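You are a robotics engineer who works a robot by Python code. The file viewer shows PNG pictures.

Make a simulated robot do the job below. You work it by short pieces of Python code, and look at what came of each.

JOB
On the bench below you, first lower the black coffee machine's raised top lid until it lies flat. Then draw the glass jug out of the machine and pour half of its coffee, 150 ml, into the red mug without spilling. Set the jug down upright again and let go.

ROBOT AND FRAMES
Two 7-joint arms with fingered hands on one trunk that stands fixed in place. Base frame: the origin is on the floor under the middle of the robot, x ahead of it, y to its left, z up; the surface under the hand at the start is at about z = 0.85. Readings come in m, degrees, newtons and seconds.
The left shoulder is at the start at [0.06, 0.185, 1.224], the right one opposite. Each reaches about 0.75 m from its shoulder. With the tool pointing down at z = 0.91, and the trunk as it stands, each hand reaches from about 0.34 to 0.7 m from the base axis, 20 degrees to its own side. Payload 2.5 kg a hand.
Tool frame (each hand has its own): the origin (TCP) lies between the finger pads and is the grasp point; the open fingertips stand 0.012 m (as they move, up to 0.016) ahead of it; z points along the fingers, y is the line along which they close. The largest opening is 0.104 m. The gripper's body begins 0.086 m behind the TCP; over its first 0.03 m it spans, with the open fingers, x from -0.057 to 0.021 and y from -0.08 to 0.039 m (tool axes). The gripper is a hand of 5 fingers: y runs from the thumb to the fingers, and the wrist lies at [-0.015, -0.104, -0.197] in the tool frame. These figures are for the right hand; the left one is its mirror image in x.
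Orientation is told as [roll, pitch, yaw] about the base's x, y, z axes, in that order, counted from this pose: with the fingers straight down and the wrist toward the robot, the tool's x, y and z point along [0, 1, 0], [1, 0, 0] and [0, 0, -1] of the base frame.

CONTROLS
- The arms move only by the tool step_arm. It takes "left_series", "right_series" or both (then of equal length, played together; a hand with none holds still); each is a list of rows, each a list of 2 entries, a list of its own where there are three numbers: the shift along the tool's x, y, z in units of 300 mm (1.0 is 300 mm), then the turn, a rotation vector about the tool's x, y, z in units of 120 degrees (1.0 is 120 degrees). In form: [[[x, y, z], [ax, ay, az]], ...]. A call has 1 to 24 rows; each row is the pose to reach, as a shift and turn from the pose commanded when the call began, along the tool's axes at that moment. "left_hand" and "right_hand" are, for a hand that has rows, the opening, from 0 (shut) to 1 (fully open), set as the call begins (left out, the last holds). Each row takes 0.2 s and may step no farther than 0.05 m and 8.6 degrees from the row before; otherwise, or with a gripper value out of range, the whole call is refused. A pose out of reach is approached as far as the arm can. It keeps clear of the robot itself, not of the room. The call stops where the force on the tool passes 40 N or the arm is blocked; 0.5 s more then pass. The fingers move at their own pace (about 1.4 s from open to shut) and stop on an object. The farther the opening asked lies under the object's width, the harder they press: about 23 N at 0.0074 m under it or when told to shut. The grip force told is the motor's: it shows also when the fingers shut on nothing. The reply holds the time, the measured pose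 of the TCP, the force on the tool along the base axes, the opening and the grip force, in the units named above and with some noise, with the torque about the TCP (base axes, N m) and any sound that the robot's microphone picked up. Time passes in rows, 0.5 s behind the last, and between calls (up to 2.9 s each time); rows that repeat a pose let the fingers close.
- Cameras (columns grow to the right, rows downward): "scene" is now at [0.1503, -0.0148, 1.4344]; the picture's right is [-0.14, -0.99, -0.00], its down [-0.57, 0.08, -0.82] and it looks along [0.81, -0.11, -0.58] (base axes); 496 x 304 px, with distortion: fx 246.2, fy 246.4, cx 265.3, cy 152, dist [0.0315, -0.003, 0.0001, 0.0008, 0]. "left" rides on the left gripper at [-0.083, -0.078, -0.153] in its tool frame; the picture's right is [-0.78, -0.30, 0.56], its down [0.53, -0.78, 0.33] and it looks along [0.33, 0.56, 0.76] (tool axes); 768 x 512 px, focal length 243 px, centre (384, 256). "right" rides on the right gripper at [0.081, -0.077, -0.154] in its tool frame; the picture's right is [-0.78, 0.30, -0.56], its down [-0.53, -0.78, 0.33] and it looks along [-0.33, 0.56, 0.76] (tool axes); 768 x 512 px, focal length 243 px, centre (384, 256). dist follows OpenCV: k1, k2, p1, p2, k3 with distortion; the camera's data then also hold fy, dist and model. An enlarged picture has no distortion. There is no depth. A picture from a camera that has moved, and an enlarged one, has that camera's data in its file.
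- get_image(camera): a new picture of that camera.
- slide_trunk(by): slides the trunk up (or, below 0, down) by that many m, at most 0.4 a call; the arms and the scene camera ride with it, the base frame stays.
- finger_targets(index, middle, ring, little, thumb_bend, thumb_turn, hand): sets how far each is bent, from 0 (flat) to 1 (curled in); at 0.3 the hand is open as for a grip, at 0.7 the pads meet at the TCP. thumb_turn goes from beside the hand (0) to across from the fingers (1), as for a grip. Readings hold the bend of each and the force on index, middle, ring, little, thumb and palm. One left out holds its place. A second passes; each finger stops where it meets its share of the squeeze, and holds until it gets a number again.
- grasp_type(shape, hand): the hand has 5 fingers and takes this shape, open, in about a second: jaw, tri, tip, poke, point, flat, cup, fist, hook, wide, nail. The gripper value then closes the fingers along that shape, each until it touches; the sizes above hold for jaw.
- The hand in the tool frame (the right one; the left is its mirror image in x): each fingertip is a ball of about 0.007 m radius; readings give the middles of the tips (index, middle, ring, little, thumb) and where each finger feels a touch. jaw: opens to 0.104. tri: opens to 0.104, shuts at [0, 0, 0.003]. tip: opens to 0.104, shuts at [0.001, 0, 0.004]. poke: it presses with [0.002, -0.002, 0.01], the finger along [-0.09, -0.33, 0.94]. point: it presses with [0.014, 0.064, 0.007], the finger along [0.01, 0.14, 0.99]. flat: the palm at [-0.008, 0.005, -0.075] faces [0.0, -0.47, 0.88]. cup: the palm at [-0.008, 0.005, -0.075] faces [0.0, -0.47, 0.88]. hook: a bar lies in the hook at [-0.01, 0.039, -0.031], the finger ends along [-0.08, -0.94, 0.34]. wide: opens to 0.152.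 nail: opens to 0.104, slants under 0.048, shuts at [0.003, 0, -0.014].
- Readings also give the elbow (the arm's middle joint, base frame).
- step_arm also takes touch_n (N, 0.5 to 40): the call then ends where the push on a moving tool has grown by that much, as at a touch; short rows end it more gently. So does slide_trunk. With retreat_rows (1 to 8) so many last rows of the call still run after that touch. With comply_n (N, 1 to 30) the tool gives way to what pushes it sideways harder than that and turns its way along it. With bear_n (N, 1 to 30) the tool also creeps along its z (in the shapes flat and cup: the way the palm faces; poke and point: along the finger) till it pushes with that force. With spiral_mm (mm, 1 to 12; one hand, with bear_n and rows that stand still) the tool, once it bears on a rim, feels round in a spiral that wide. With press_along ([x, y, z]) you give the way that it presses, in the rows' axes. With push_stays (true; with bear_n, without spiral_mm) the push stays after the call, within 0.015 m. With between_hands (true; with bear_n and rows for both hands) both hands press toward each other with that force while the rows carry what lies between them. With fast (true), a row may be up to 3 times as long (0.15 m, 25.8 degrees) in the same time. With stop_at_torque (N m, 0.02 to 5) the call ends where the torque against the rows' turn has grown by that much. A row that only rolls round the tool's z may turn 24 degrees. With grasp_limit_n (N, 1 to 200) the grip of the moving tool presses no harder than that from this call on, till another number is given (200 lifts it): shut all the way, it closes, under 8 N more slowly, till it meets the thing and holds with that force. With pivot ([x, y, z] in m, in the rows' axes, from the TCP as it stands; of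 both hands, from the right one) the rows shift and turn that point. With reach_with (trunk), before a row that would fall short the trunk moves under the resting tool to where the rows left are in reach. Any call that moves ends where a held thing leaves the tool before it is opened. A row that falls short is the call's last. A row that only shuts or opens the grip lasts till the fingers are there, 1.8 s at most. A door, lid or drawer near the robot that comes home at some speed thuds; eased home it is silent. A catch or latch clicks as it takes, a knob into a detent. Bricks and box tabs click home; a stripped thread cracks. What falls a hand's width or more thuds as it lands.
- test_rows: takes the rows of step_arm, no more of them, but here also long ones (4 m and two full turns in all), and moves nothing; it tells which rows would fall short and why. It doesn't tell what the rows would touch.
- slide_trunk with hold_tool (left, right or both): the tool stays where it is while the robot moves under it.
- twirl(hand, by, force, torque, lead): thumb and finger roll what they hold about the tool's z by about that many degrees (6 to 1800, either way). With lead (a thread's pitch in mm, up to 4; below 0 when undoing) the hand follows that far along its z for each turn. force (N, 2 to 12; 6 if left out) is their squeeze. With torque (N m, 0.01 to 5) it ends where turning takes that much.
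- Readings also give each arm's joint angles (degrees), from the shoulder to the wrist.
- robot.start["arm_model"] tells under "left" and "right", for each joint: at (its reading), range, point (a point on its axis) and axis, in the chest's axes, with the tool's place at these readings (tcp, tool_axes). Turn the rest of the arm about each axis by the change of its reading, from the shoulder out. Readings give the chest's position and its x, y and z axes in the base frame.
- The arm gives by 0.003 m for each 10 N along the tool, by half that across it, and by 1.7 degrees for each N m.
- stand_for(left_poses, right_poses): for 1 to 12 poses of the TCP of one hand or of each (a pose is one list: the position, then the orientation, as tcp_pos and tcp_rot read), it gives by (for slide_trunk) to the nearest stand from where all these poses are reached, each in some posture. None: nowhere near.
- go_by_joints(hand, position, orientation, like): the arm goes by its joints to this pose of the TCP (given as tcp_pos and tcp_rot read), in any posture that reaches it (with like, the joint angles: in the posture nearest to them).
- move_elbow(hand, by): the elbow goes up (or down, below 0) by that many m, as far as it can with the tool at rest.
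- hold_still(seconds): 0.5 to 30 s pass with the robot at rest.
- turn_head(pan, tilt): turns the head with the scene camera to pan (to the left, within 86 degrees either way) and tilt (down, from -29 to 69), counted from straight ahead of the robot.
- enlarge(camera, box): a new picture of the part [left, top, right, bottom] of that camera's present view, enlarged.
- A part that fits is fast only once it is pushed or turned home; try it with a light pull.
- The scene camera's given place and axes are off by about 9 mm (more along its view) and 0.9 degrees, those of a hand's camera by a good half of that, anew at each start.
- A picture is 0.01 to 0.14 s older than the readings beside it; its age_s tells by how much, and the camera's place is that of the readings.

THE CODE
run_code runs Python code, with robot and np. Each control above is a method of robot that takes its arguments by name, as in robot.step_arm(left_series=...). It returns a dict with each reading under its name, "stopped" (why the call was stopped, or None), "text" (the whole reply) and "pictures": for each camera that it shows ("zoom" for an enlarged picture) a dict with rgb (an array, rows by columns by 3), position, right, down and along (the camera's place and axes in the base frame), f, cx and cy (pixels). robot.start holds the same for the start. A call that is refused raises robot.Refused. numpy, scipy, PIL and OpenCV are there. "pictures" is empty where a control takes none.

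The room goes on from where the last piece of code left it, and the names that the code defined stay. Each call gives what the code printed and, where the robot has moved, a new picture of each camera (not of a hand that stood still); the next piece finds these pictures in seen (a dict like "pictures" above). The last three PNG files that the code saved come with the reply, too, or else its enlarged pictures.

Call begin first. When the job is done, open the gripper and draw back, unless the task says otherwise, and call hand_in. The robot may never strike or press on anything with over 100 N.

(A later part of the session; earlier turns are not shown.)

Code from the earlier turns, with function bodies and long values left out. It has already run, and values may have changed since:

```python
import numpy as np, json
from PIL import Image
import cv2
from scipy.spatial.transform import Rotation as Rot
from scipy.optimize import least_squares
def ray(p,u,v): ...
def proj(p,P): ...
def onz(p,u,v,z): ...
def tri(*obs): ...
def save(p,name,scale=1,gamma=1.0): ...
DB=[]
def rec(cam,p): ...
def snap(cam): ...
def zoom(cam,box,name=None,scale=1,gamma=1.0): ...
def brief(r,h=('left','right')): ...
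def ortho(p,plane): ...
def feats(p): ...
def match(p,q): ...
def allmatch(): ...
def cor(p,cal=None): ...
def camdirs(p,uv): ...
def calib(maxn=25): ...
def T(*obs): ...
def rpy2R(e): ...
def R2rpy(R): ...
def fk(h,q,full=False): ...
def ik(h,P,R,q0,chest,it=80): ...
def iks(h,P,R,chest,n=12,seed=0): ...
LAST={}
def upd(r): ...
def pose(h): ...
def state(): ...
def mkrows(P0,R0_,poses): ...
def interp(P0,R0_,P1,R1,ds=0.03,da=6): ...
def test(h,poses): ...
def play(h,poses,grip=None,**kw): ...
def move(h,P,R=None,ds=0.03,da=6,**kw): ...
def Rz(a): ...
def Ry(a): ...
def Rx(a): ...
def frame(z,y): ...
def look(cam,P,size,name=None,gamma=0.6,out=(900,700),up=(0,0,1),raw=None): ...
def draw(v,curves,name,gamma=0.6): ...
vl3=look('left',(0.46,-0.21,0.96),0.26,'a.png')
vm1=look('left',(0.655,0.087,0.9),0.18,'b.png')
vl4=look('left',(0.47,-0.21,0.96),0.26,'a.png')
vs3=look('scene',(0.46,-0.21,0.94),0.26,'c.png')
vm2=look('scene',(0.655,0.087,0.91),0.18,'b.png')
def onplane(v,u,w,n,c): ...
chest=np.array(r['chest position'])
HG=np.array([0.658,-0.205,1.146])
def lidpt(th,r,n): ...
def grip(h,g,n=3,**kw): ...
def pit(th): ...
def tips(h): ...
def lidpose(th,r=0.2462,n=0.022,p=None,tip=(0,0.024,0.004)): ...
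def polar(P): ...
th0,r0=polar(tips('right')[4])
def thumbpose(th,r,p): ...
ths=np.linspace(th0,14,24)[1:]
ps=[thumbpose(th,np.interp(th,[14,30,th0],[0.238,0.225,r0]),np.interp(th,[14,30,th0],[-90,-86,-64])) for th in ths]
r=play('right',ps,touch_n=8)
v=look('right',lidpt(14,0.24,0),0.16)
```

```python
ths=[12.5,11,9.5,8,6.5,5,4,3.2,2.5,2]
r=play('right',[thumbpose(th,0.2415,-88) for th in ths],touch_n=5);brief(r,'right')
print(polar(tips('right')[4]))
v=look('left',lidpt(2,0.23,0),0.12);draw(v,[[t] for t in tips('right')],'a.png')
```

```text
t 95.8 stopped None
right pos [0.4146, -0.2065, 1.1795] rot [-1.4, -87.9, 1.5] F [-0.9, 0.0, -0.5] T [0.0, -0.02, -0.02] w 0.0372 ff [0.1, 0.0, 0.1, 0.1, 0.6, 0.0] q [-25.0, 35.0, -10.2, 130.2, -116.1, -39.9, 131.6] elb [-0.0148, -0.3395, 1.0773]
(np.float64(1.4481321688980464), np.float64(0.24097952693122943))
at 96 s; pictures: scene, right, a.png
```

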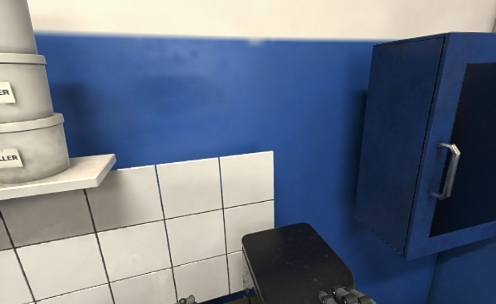

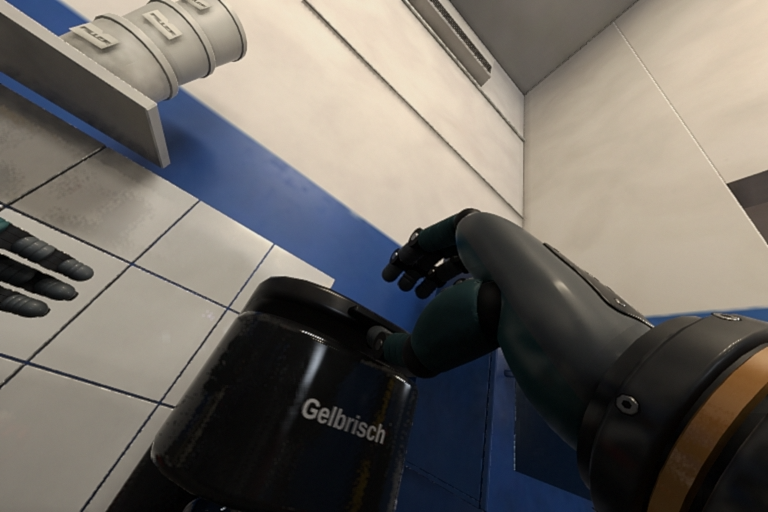

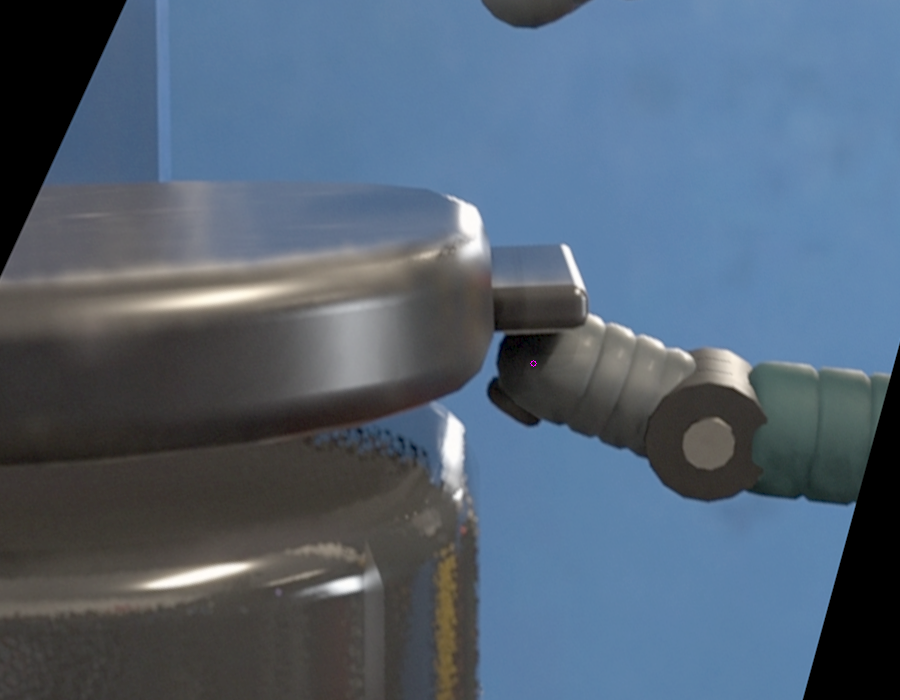

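```python
P,R=pose('right')
r=play('right',[(P+np.array([-0.0001*k,0,-0.0012*k]),R) for k in range(1,15)],touch_n=5);brief(r,'right');print(r['text'][-300:])
v=look('left',lidpt(0,0.23,0),0.12);draw(v,[[t] for t in tips('right')],'a.png')
```

```text
t 98.9 stopped None
right pos [0.4154, -0.2058, 1.1638] rot [-3.3, -87.8, 3.5] F [-0.8, -0.4, -0.2] T [-0.02, 0.02, -0.01] w 0.0357 ff [0.1, 0.0, 0.0, 0.0, 0.0, 0.1] q [-24.8, 35.8, -12.7, 126.7, -119.2, -43.6, 134.5] elb [-0.0175, -0.3405, 1.0808]

right_elbow: [-0.0175, -0.3405, 1.0808]
right joints allow a turn about the tool's z of: [80.0, -110.0]
trunk travel left (down, up): [-0.844, 0.006]
chest position: [0.0025, -0.0006, 1.2871]
chest axes: [[1.0, 0.0, -0.0025], [0.0, 1.0, 0.0002], [0.0025, -0.0002, 1.0]]
head pan, tilt: [-18.0, 18.1]
at 99 s; pictures: scene, right, a.png
```

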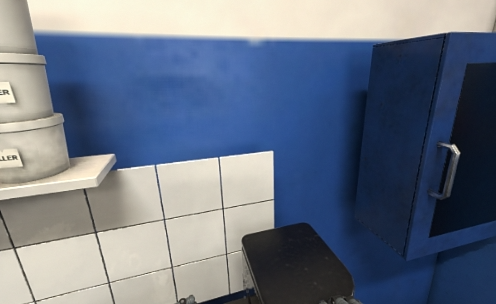

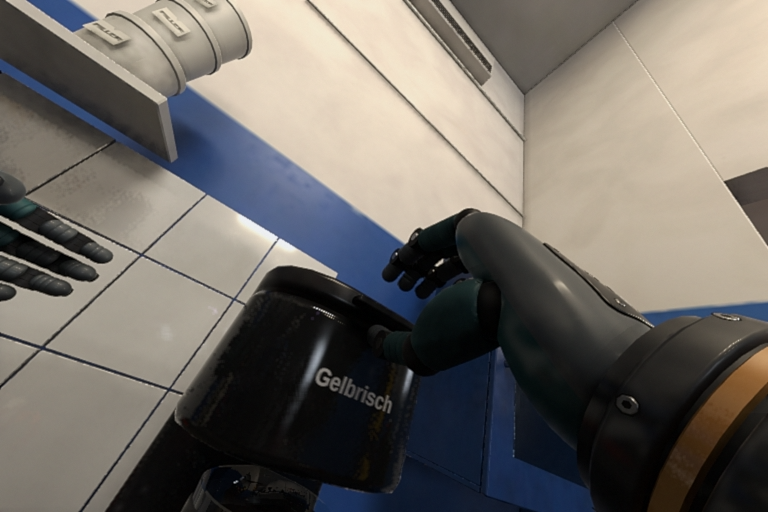

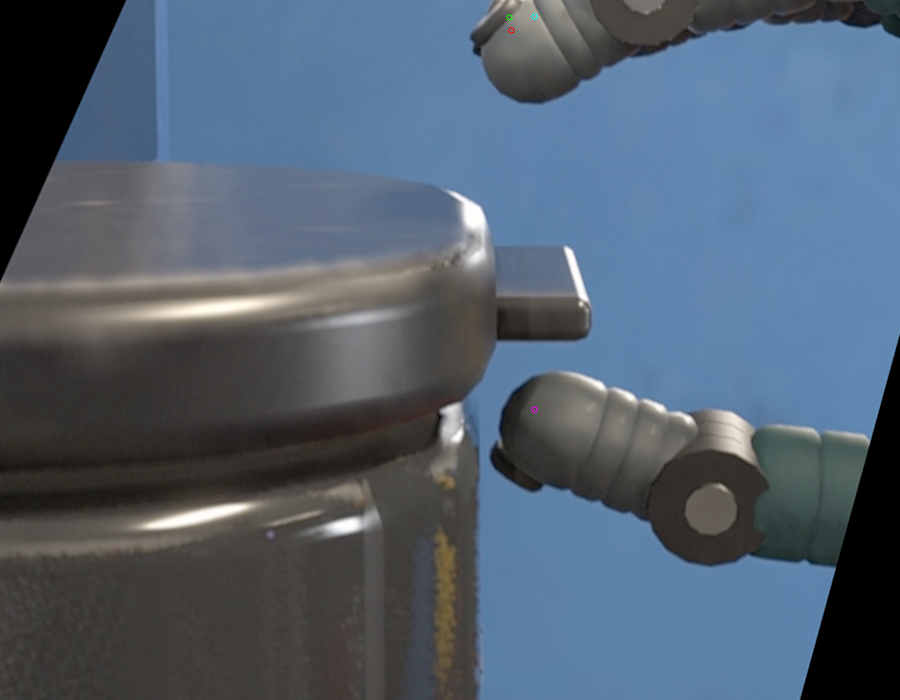

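```python
P,R=pose('right')
r=move('right',P+[-0.035,0,-0.005],R,ds=0.01);brief(r,'right')
def RH(psi): return Rz(psi)@frame([1,0,0],[0,-1,0])
ps=[(np.array([0.35,-0.2,1.08]),Rz(20)@Rx(45)@frame([1,0,0],[0,0,1])),(np.array([0.34,-0.17,1.02]),RH(50))]
print(ps[0][1],ps[1][1])
print(test('right',ps))
for psi in (20,37,60,80,100):
    R=RH(psi);P=np.array([0.404,-0.2105,0.975])-R@np.array([0,0.012,-0.045])
    print(psi,P)
    for q,m,pts in iks('right',P,R,chest,6): print('  ',q.round(0),round(m),pts[3],pts[5])
```

```text
t 100.6 stopped None
right pos [0.3779, -0.2057, 1.1558] rot [-2.3, -88.0, 2.4] F [0.5, 0.1, 0.5] T [0.01, -0.02, 0.01] w 0.0357 ff [0.0, 0.0, 0.1, 0.0, 0.0, 0.0] q [-33.6, 37.5, -12.1, 129.9, -123.5, -49.0, 136.8] elb [-0.0433, -0.3457, 1.0972]
[[-0.2418  0.2418  0.9397]
 [ 0.6645 -0.6645  0.342 ]
 [ 0.7071  0.7071  0.    ]] [[ 0.      0.766   0.6428]
 [ 0.     -0.6428  0.766 ]
 [ 1.      0.      0.    ]]
right hand would fall short: row 2 (row 2: joint 7 at its end (1 is at the shoulder); short by 0.066 m and 52.0 degrees; another posture of the arm reaches the last pose; with reach_with the robot looks for a place from which the rows are in reach)
right fingertips at the last pose, as now bent (base frame): [[0.363, -0.183, 1.027], [0.364, -0.184, 1.01], [0.361, -0.187, 0.994], [0.355, -0.198, 0.978], [0.323, -0.151, 1.021]]
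20 [ 0.4422 -0.1838  0.975 ]
   [ -4.  35. -49. 100. 102.  67.  20.] 44 [ 0.0597 -0.3253  1.0588] [ 0.2211 -0.1532  0.96  ]
   [-22. -15.   7. 100.  17.  15.  63.] 8 [-0.0193 -0.1151  1.0389] [ 0.2211 -0.1532  0.96  ]
37 [ 0.4327 -0.1738  0.975 ]
   [  5.  50. -64. 102. 100.  61.  35.] 42 [ 0.0868 -0.3789  1.1045] [ 0.2123 -0.2092  0.96  ]
   [-24.   4.   2. 102.  -2.  13.  97.] 27 [-0.0321 -0.2012  1.035 ] [ 0.2123 -0.2092  0.96  ]
   [170. 138. 138. 102.  91.  48.  34.] 0 [ 0.0394 -0.3546  1.0809] [ 0.2111 -0.2092  0.9595]
60 [ 0.4161 -0.1655  0.975 ]
   [ 16.  61. -76.  96.  79.  50.  65.] 48 [ 0.1069 -0.409   1.1482] [ 0.227  -0.2842  0.96  ]
   [-20.  36. -14.  96.  11.  24. 107.] 46 [ 0.004  -0.3368  1.0737] [ 0.227  -0.2842  0.96  ]
80 [ 0.4    -0.1641  0.975 ]
   [ 27.  63. -83.  84.  48.  51.  97.] 60 [ 0.1267 -0.4132  1.1639] [ 0.2629 -0.3403  0.96  ]
   [ -1.  55. -41.  84.  16.  42. 117.] 55 [ 0.0739 -0.396   1.1231] [ 0.2629 -0.3403  0.96  ]
100 [ 0.3844 -0.1683  0.975 ]
   [ 38.  58. -90.  66.  23.  66. 121.] 49 [ 0.1592 -0.3998  1.1614] [ 0.3158 -0.3807  0.96  ]
   [ 23.  56. -65.  66.   7.  64. 130.] 42 [ 0.1346 -0.3959  1.1399] [ 0.3158 -0.3807  0.9601]
at 101 s; pictures: scene, right
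```

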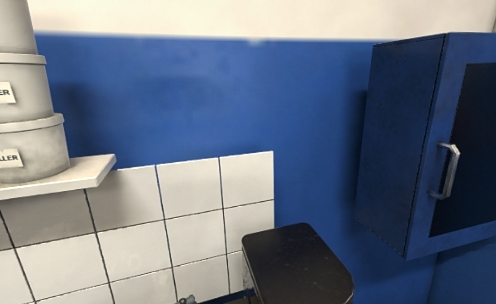

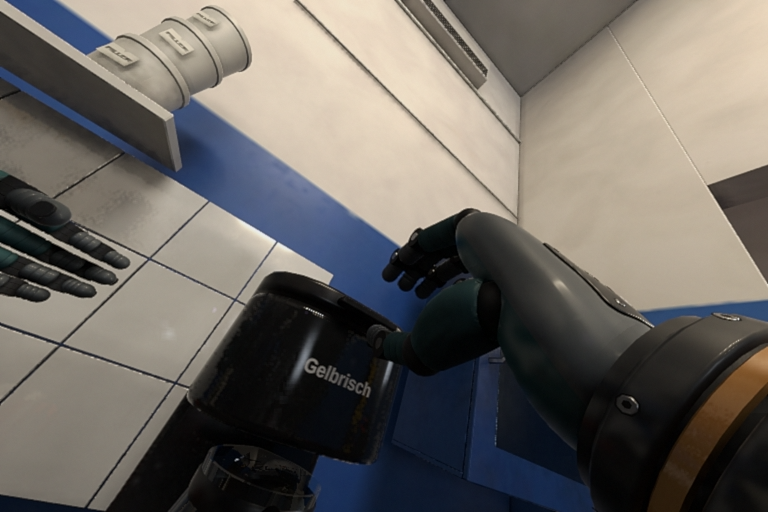

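```python
for q in ([-25,45,0,115,-123,-2,137],[-20,50,10,110,-123,-2,137],[-30,50,0,110,-123,-2,137],[-30,50,15,115,-123,-2,137]):
    p,R,pts,ax=fk('right',q,True);print(q,p+chest,R2rpy(R),R[:,2],pts[3]+chest,pts[5]+chest)
    print(test('right',[(p+chest,R)]))
```

```text
[-25, 45, 0, 115, -123, -2, 137] [ 0.4503 -0.249   1.0086] [-36.3831 -41.8574  45.2887] [ 0.7995 -0.0356 -0.5996] [-0.0017 -0.3734  1.1073] [ 0.2423 -0.3099  1.0639]
every row is in reach
right fingertips at the last pose, as now bent (base frame): [[0.466, -0.231, 1.021], [0.471, -0.245, 1.03], [0.473, -0.259, 1.039], [0.469, -0.271, 1.055], [0.44, -0.264, 0.991]]
[-20, 50, 10, 110, -123, -2, 137] [ 0.4958 -0.3413  1.0834] [-52.7414 -42.046   48.3247] [ 0.8641 -0.2264 -0.4496] [ 0.0209 -0.3915  1.1215] [ 0.2752 -0.3665  1.1111]
every row is in reach
right fingertips at the last pose, as now bent (base frame): [[0.512, -0.324, 1.096], [0.514, -0.337, 1.107], [0.512, -0.349, 1.118], [0.504, -0.358, 1.134], [0.486, -0.357, 1.066]]
[-30, 50, 0, 110, -123, -2, 137] [ 0.4252 -0.2873  0.9527] [-34.5805 -31.576   43.2188] [ 0.7028 -0.1184 -0.7014] [-0.0086 -0.3892  1.1284] [ 0.2269 -0.3368  1.0437]
every row is in reach
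right fingertips at the last pose, as now bent (base frame): [[0.442, -0.269, 0.961], [0.449, -0.282, 0.97], [0.452, -0.295, 0.981], [0.45, -0.305, 0.998], [0.412, -0.304, 0.938]]
[-30, 50, 15, 115, -123, -2, 137] [ 0.4641 -0.3354  1.0684] [-50.4335 -39.4525  47.7495] [ 0.8428 -0.2187 -0.4918] [-0.0073 -0.3926  1.1322] [ 0.2457 -0.3637  1.108 ]
every row is in reach
right fingertips at the last pose, as now bent (base frame): [[0.48, -0.318, 1.08], [0.483, -0.331, 1.091], [0.482, -0.342, 1.102], [0.475, -0.351, 1.119], [0.454, -0.351, 1.052]]
at 101 s; pictures: scene
```

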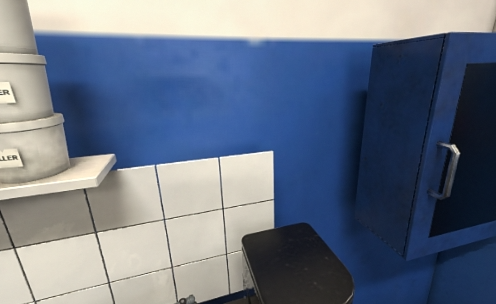

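```python
P,R=pose('right')
r=move('right',(0.37,-0.36,1.17),R);r=move('right',(0.40,-0.52,1.17),Rz(-5)@Ry(25)@R);brief(r,'right')
q=np.array(r['right_joint angles']);q[5]=0
p,R2,pts,ax=fk('right',q,True);print(q,p+chest,R2rpy(R2))
```

```text
t 103.9 stopped None
right pos [0.3801, -0.4077, 1.1698] rot [0.9, -80.8, -2.4] F [0.3, 0.1, 1.0] T [0.02, 0.0, 0.02] w 0.0357 ff [0.0, 0.1, 0.0, 0.1, 0.1, 0.0] q [-67.2, 56.9, 34.2, 115.3, -111.7, -54.0, 172.5] elb [-0.0619, -0.4194, 1.2178]
[ -67.2   56.9   34.2  115.3 -111.7    0.   172.5] [ 0.3476 -0.3808  0.9737] [ -0.0981 -27.3908   5.189 ]
at 104 s; pictures: scene, right
```

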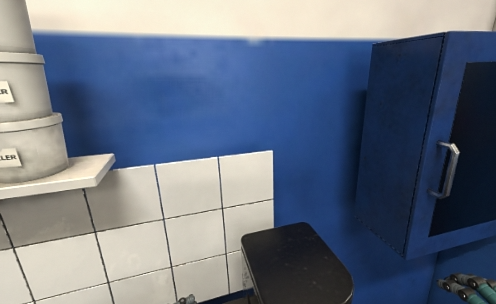

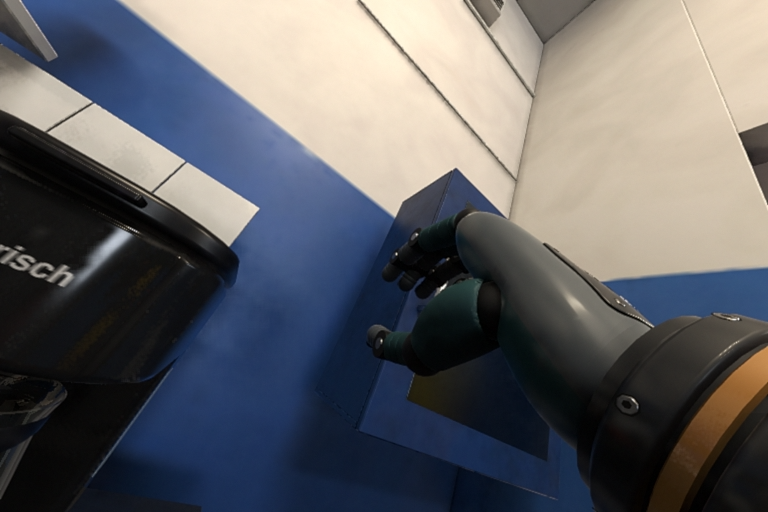

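```python
def goq(h,q):
    p,R,pts,ax=fk(h,q,True);c=np.array(LAST['chest position'])
    print('to',p+c,R2rpy(R))
    return upd(robot.go_by_joints(hand=h,position=list(map(float,p+c)),orientation=list(map(float,R2rpy(R))),like=list(map(float,q))))
def qpath(h,q1):
    q0=np.array(LAST[h+'_joint angles']);c=np.array(LAST['chest position'])
    return np.array([fk(h,q0+(np.array(q1)-q0)*t)[0]+c for t in np.linspace(0,1,7)])
qa=[-30,50,45,110,-100,-10,150];print(qpath('right',qa))
qb=[-30,50,45,110,30,15,20];print(qpath('right',qb))
```

```text
[[ 0.3793 -0.4057  1.171 ]
 [ 0.3974 -0.4244  1.1853]
 [ 0.4123 -0.4426  1.2012]
 [ 0.424  -0.46    1.2183]
 [ 0.4328 -0.4759  1.236 ]
 [ 0.4388 -0.4899  1.2541]
 [ 0.4424 -0.5018  1.2722]]
[[ 0.3793 -0.4057  1.171 ]
 [ 0.3984 -0.4789  1.1515]
 [ 0.4081 -0.5123  1.1258]
 [ 0.4219 -0.5084  1.1156]
 [ 0.4402 -0.484   1.1382]
 [ 0.4519 -0.4609  1.1982]
 [ 0.4421 -0.459   1.2847]]
at 104 s; pictures: none, as the robot has not moved
```

```python
r=goq('right',[-20,48,30,110,35,25,15]);brief(r,'right')
```

```text
to [ 0.4594 -0.3924  1.2842] [-108.6392  -83.2064  109.9586]
t 108.5 stopped None
right pos [0.4597, -0.3927, 1.2847] rot [-108.2, -83.2, 109.6] F [0.4, 0.3, -0.6] T [-0.05, 0.02, 0.0] w 0.0357 ff [0.1, 0.1, 0.0, 0.1, 0.0, 0.1] q [-32.2, 60.1, 29.2, 110.4, 61.7, 36.4, -4.8] elb [0.0068, -0.4237, 1.1712]
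at 108 s; pictures: scene, right
```

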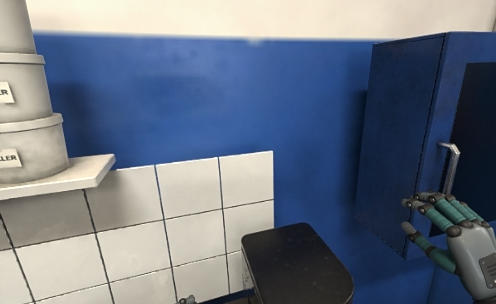

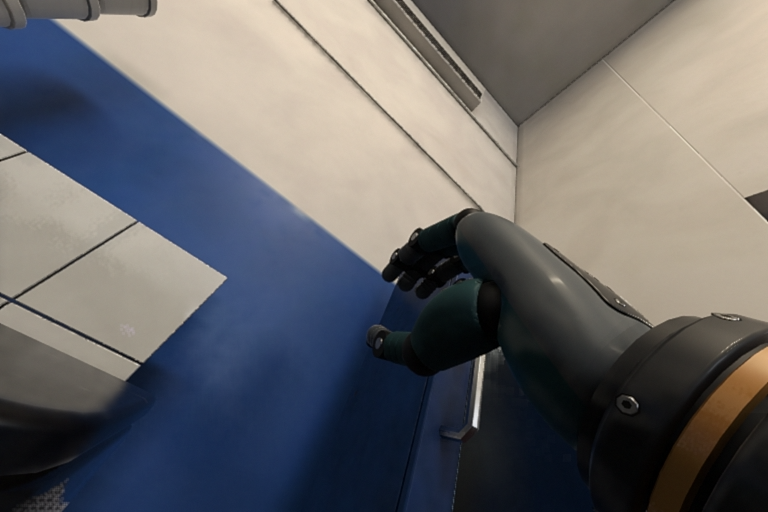

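```python
r=move('left',(0.5,0.1,1.15),frame([0,-1,0],[1,0,0]));brief(r,'left')
d=np.array([-0.19,0.09,0.37]);d/=np.linalg.norm(d)
Rt=Rot.from_rotvec(np.cross([0,0,1],d)/np.linalg.norm(np.cross([0,0,1],d))*np.arccos(d[2])).as_matrix()@RH(60)
ps=[(np.array([0.37,-0.38,1.2]),RH(30)),(np.array([0.34,-0.25,1.12]),RH(50)),(np.array([0.33,-0.07,1.1]),Rt)]
t=test('right',ps);print(t)
if t.startswith('every'):
    for P,R in ps: r=move('right',P,R);brief(r,'right')
    upd(robot.turn_head(pan=-25,tilt=60))
    r=upd(robot.grasp_type(shape='hook',hand='right'));print(r['right_bend'],r['right_fingertips'],r['right_grip_width'])
    def handview(name):
        P,R=pose('right')
        v=look('scene',P+R@np.array([0,0.02,-0.05]),0.2,up=R[:,2])
        cs=[]
        for y in np.arange(-0.06,0.0801,0.02): cs.append([P+R@np.array([0.006,y,z]) for z in (-0.12,0.02)])
        for z in np.arange(-0.12,0.0201,0.02): cs.append([P+R@np.array([0.006,y,z]) for y in (-0.06,0.08)])
        im=np.ascontiguousarray((255*(v['rgb']/255.)**0.6).astype(np.uint8))
        for c in cs:
            uv=proj(v,np.array(c)).round().astype(int);cv2.line(im,tuple(uv[0]),tuple(uv[1]),(255,255,0),1)
        uv=proj(v,P+R@np.array([0.006,0,0]))[0].astype(int);cv2.circle(im,tuple(uv),6,(255,0,0),2)
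        for t in tips('right'): cv2.circle(im,tuple(proj(v,t)[0].astype(int)),3,(0,255,0),1)
        Image.fromarray(im).save(name);return v
    hv1=handview('a.png')
    r=grip('right',0.5,6);print(r['right_bend'],r['right_fingertips'],r['right_grip_width']);hv2=handview('b.png')
    r=grip('right',0.0,6);print(r['right_bend'],r['right_fingertips'],r['right_grip_width'],r['right_finger forces']);hv3=handview('c.png')
```

```text
t 109.8 stopped None
left pos [0.4988, 0.1007, 1.1477] rot [-90.1, 0.1, -0.2] F [-0.4, 0.2, 0.1] T [-0.01, 0.01, 0.01] w 0.1038 ff [0.1, 0.1, 0.0, 0.0, 0.1, 0.1] q [56.7, 62.7, -78.8, 95.1, 22.5, 26.0, 137.7] elb [0.1791, 0.414, 1.2152]
every row is in reach
right fingertips at the last pose, as now bent (base frame): [[0.35, -0.078, 1.116], [0.358, -0.082, 1.102], [0.364, -0.089, 1.088], [0.366, -0.103, 1.074], [0.314, -0.057, 1.086]]
t 113.6 stopped None
right pos [0.3707, -0.3809, 1.1995] rot [90.1, -0.1, -60.0] F [-0.2, 0.4, 0.1] T [0.01, 0.0, -0.05] w 0.0357 ff [0.0, 0.0, 0.1, 0.1, 0.0, 0.1] q [-65.8, 41.6, 53.2, 133.6, 141.6, 8.6, 11.9] elb [-0.1077, -0.3757, 1.201]
t 116.0 stopped None
right pos [0.3405, -0.2521, 1.1203] rot [90.0, -0.2, -40.3] F [0.3, -1.1, -0.4] T [-0.02, -0.07, -0.01] w 0.0357 ff [0.1, 0.0, 0.0, 0.1, 0.0, 0.0] q [-51.5, 23.0, 31.2, 132.7, 130.4, -17.6, -2.7] elb [-0.1212, -0.3008, 1.1258]
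t 118.6 stopped None
right pos [0.3286, -0.0682, 1.1006] rot [92.8, -29.3, -30.6] F [-1.4, 1.1, -0.2] T [-0.02, 0.0, -0.01] w 0.0357 ff [0.1, 0.0, 0.0, 0.0, 0.0, 0.1] q [-38.7, -0.3, 3.3, 124.6, 131.2, -37.5, -58.0] elb [-0.0911, -0.1873, 1.0665]
[0.59, 0.52, 0.54, 0.63, 0.79, 0.16] [[0.0086, 0.033, -0.0177], [-0.0109, 0.0364, -0.0091], [-0.0285, 0.0343, -0.0135], [-0.0483, 0.0247, -0.0299], [0.0495, 0.0488, -0.0432]] 0.0399
[0.81, 0.79, 0.79, 0.82, 0.77, 0.13] [[0.0088, 0.0116, -0.0331], [-0.0098, 0.0117, -0.0286], [-0.027, 0.008, -0.0327], [-0.0452, 0.0038, -0.0446], [0.0489, 0.0476, -0.0428]] 0.0197
[1.0, 1.0, 0.99, 0.96, 0.82, 0.13] [[0.0073, 0.0021, -0.0594], [-0.0103, 0.0027, -0.0587], [-0.0269, -0.0004, -0.0608], [-0.0449, -0.0017, -0.0641], [0.0391, 0.0519, -0.0431]] 0.0 [0.0, 0.1, 0.0, 0.1, 0.0, 0.0]
at 127 s; pictures: scene, right, left, a.png, b.png, c.png
```

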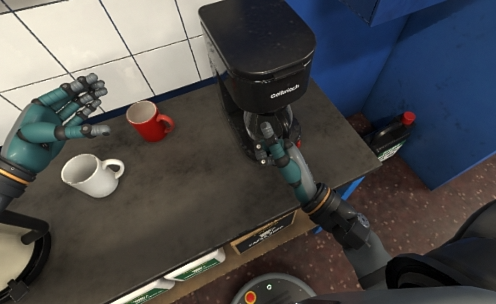

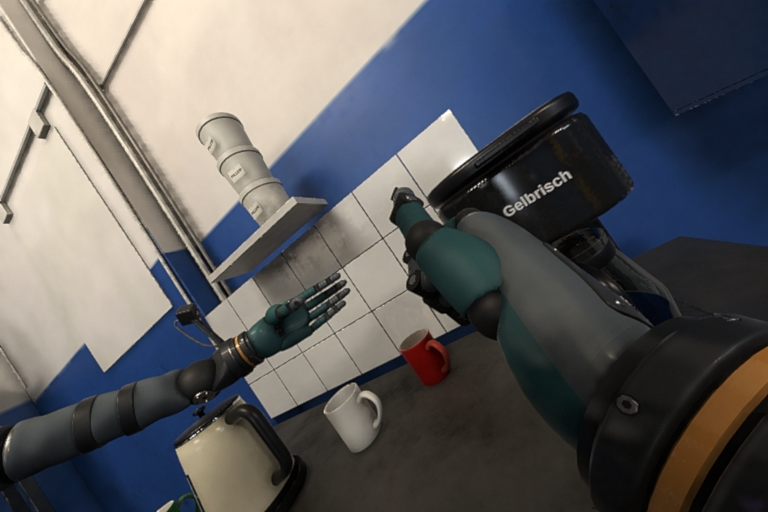

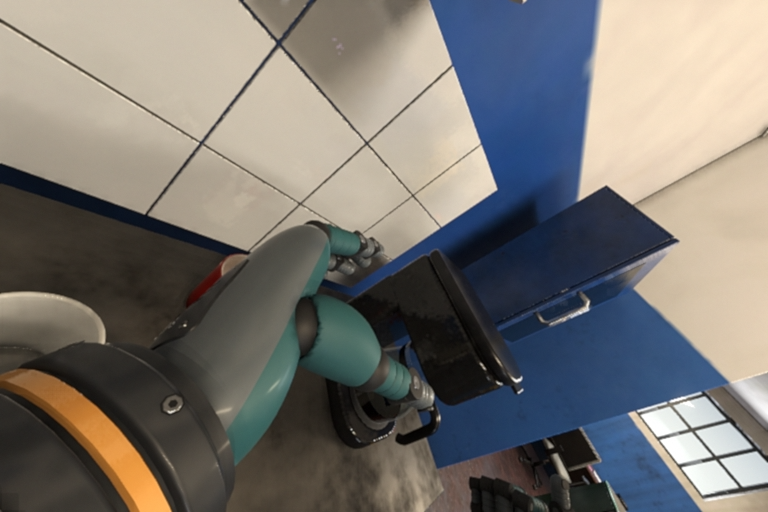

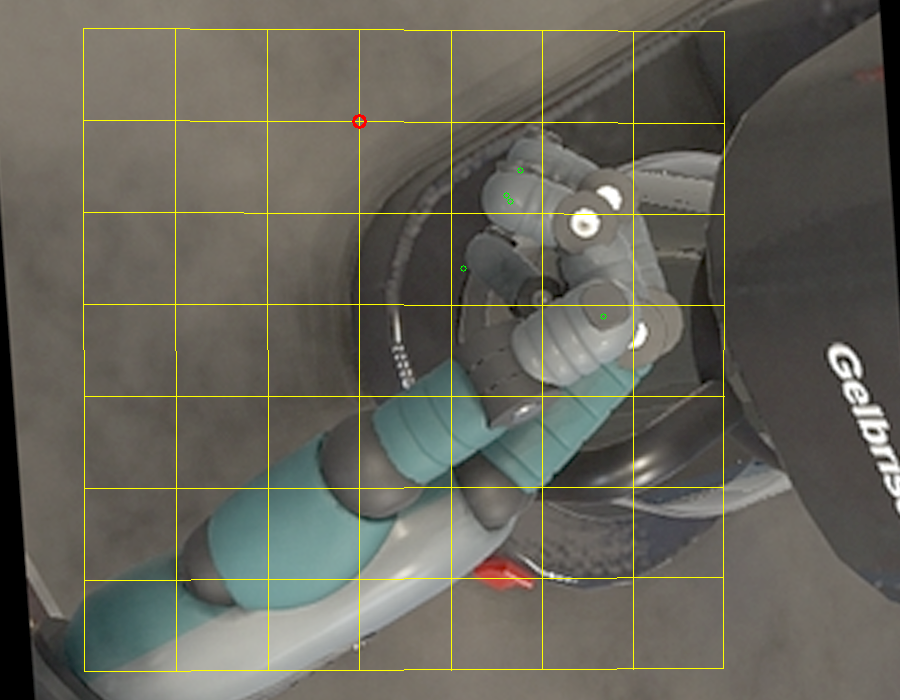

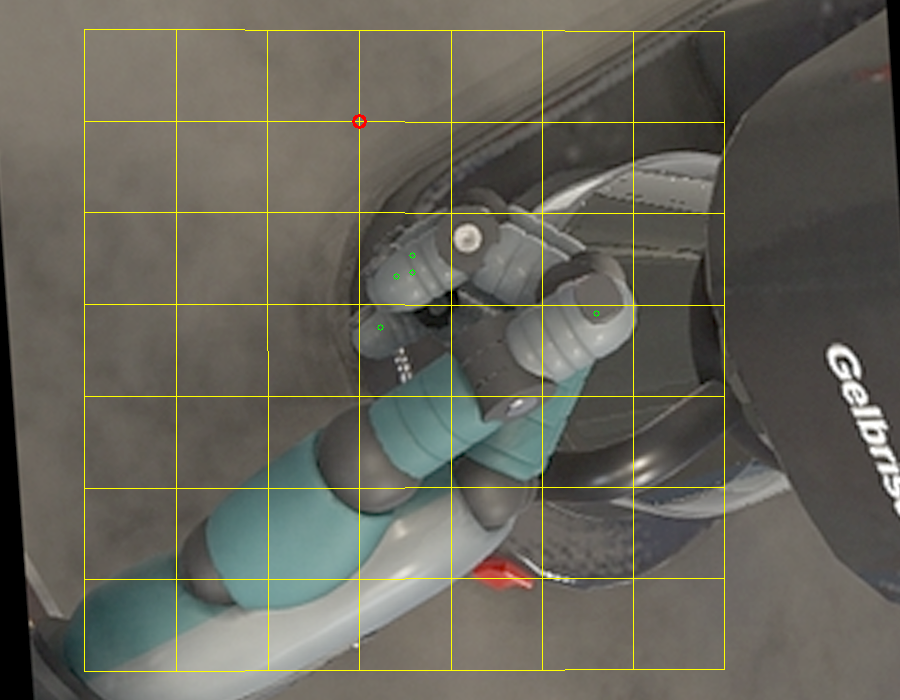

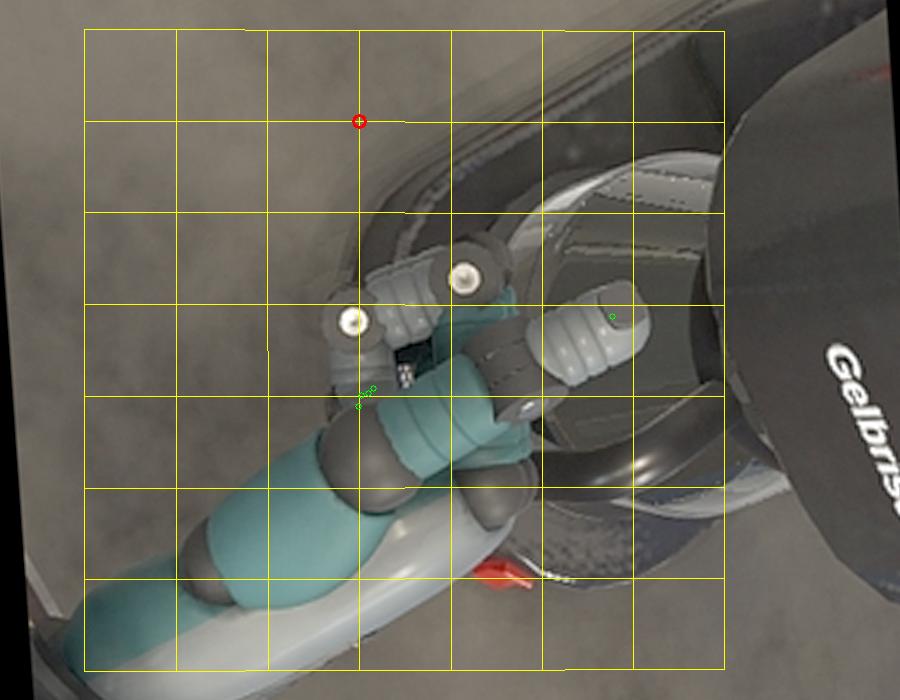

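```python
FT={}
for b in (0.9,0.8,0.7,0.55,0.4):
    r=upd(robot.finger_targets(index=b,middle=b,ring=b,little=b,thumb_bend=0.3,thumb_turn=0.9,hand='right'))
    r=upd(robot.hold_still(seconds=0.5))
    print(b,r['right_shape'],r['right_bend'],r['right_fingertips']);FT[b]=r['right_fingertips']
    if b in (0.9,0.7,0.4): handview('f%d.png'%(b*10))
```

```text
0.9 fingers [0.95, 0.92, 0.92, 0.92, 0.33, 0.5] [[0.0056, -0.0118, -0.0492], [-0.0088, -0.0119, -0.0436], [-0.0233, -0.015, -0.0481], [-0.0372, -0.014, -0.0533], [0.0703, -0.0532, -0.0195]]
0.8 fingers [0.85, 0.8, 0.8, 0.84, 0.34, 0.91] [[0.0042, -0.0146, -0.025], [-0.01, -0.0099, -0.016], [-0.0248, -0.011, -0.0197], [-0.0372, -0.0131, -0.0349], [0.0147, -0.0608, 0.0011]]
0.7 fingers [0.74, 0.7, 0.7, 0.72, 0.34, 0.89] [[0.0056, -0.002, -0.0016], [-0.0115, 0.0082, 0.0042], [-0.0281, 0.0072, -0.0003], [-0.0459, 0.0045, -0.0174], [0.0153, -0.0607, 0.0013]]
0.55 fingers [0.55, 0.55, 0.55, 0.53, 0.35, 0.89] [[0.0055, 0.0256, 0.004], [-0.0106, 0.0253, 0.0045], [-0.028, 0.0271, 0.0006], [-0.0612, 0.0226, -0.0141], [0.0153, -0.0607, 0.0013]]
0.4 fingers [0.4, 0.4, 0.4, 0.45, 0.34, 0.89] [[0.0068, 0.0444, 0.0048], [-0.0104, 0.0455, 0.0035], [-0.028, 0.0457, 0.0001], [-0.0677, 0.0307, -0.0126], [0.0153, -0.0607, 0.0013]]
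at 136 s; pictures: scene, right, f9.png, f7.png, f4.png
```

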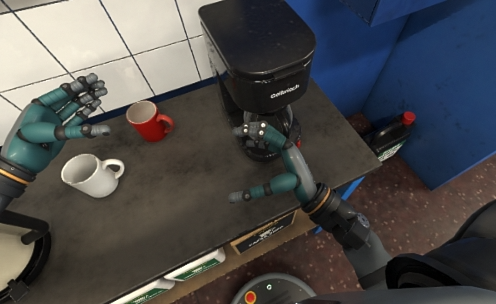

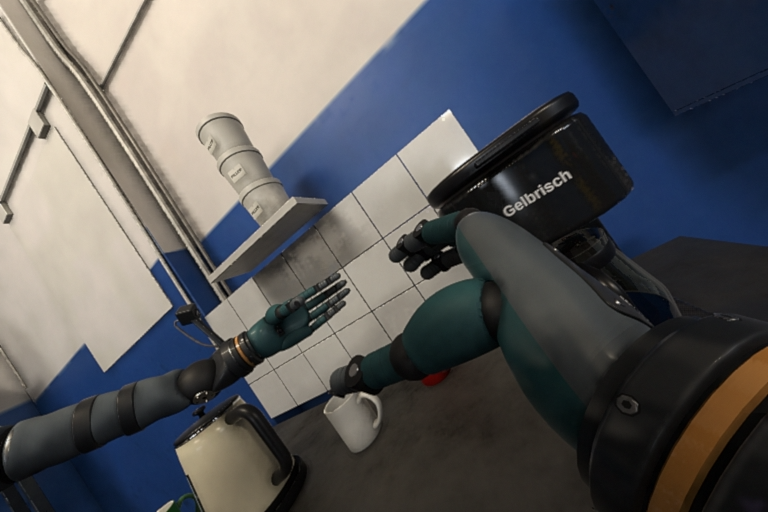

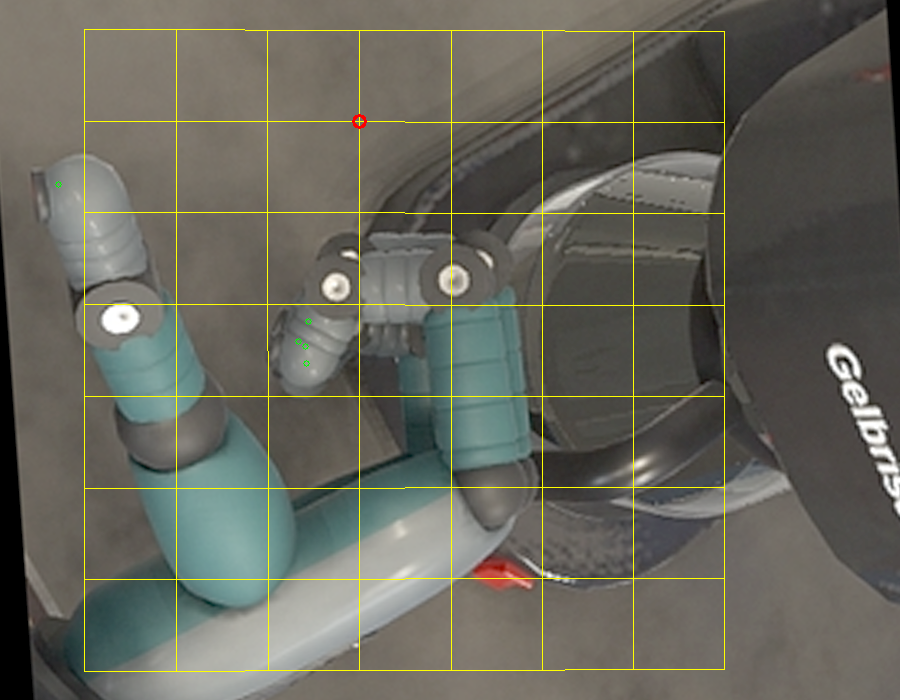

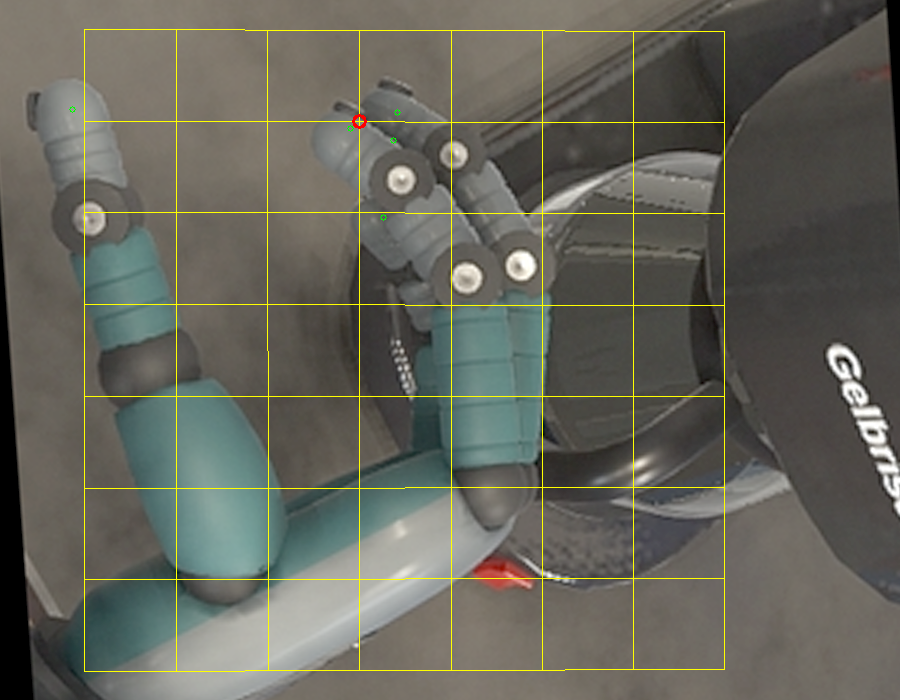

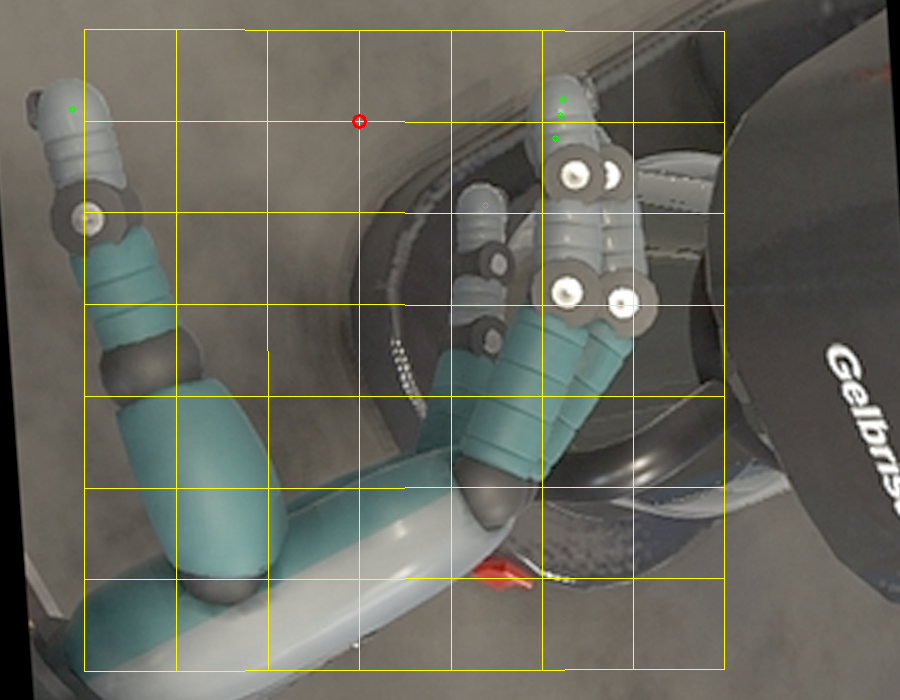

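```python
def circ(c,r,n=73,R=np.eye(3)):
    t=np.linspace(0,2*np.pi,n);return np.array(c)+np.stack([r*np.cos(t),r*np.sin(t),0*t],1)@R.T
def fitcirc(obs,x0,fix=None):
    def res(x):
        o=[]
        C=circ(x[:3],x[3],1441)
        for v,pts in obs:
            uv=proj(v,C)
            for p in pts:
                d=uv-p;k=np.argmin((d**2).sum(1));t=uv[(k+1)%1440]-uv[k-1];t/=np.linalg.norm(t);o.append(d[k,0]*t[1]-d[k,1]*t[0])
        if fix:
            for i,val in fix.items(): o.append((x[i]-val)*1e5)
        return np.array(o)
    s=least_squares(res,x0,x_scale=0.001,diff_step=1e-4);return s.x,np.abs(s.fun).max()
print('mug outer',fitcirc([(vm1,[(231,142),(647,140),(440,87),(300,101),(580,101)]),(vm2,[(242,215),(652,212),(450,82),(600,123),(550,96)])],[0.655,0.087,0.945,0.041]))
print('mug inner',fitcirc([(vm1,[(251,139),(627,138),(440,177),(330,169),(550,168)]),(vm2,[(263,215),(631,212),(450,342),(330,315),(570,311)])],[0.655,0.087,0.945,0.036]))
print('liq',fitcirc([(vl4,[(131,492),(557,488),(340,439),(340,547),(230,540),(450,537),(230,448),(450,446)]),(vl3,[(98,492),(520,487),(310,441),(310,537)]),(vs3,[(375,464),(290,453),(460,452)])],[0.502,-0.21,0.917,0.06]))
print('bottom',fitcirc([(vl4,[(350,649),(250,642),(450,635),(170,620),(530,598)]),(vl3,[(310,638),(200,630),(420,626)]),(vs3,[(380,517),(290,499),(470,502),(230,460)])],[0.502,-0.21,0.89,0.06]))
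JC=np.array([0.502,-0.2105,0.889])
prof=np.array([[0.0,0.061],[0.046,0.0655],[0.109,0.0495],[0.123,0.0485],[0.133,0.0505]])
hand_=np.array([[-0.05,0,0.1185],[-0.08,0,0.1185],[-0.092,0,0.112],[-0.097,0,0.1],[-0.099,0,0.043],[-0.091,0,0.030]])
cs=[circ(JC+[0,0,z],r) for z,r in prof]+[JC+hand_]
draw(vl4,cs,'a.png');draw(vs3,cs,'b.png')
vs4=look('scene',(0.48,-0.21,0.96),0.2,raw=DB[21]);draw(vs4,cs,'c.png')
```

```text
mug outer (array([0.6587, 0.0882, 0.9439, 0.0397]), np.float64(2.6268147518351994))
mug inner (array([0.6574, 0.0883, 0.9445, 0.0358]), np.float64(1.630682988400171))
liq (array([ 0.5016, -0.2103,  0.9195,  0.062 ]), np.float64(3.0467914580857114))
bottom (array([ 0.5005, -0.2102,  0.8931,  0.061 ]), np.float64(7.119540082558231))
at 136 s; pictures: a.png, b.png, c.png
```

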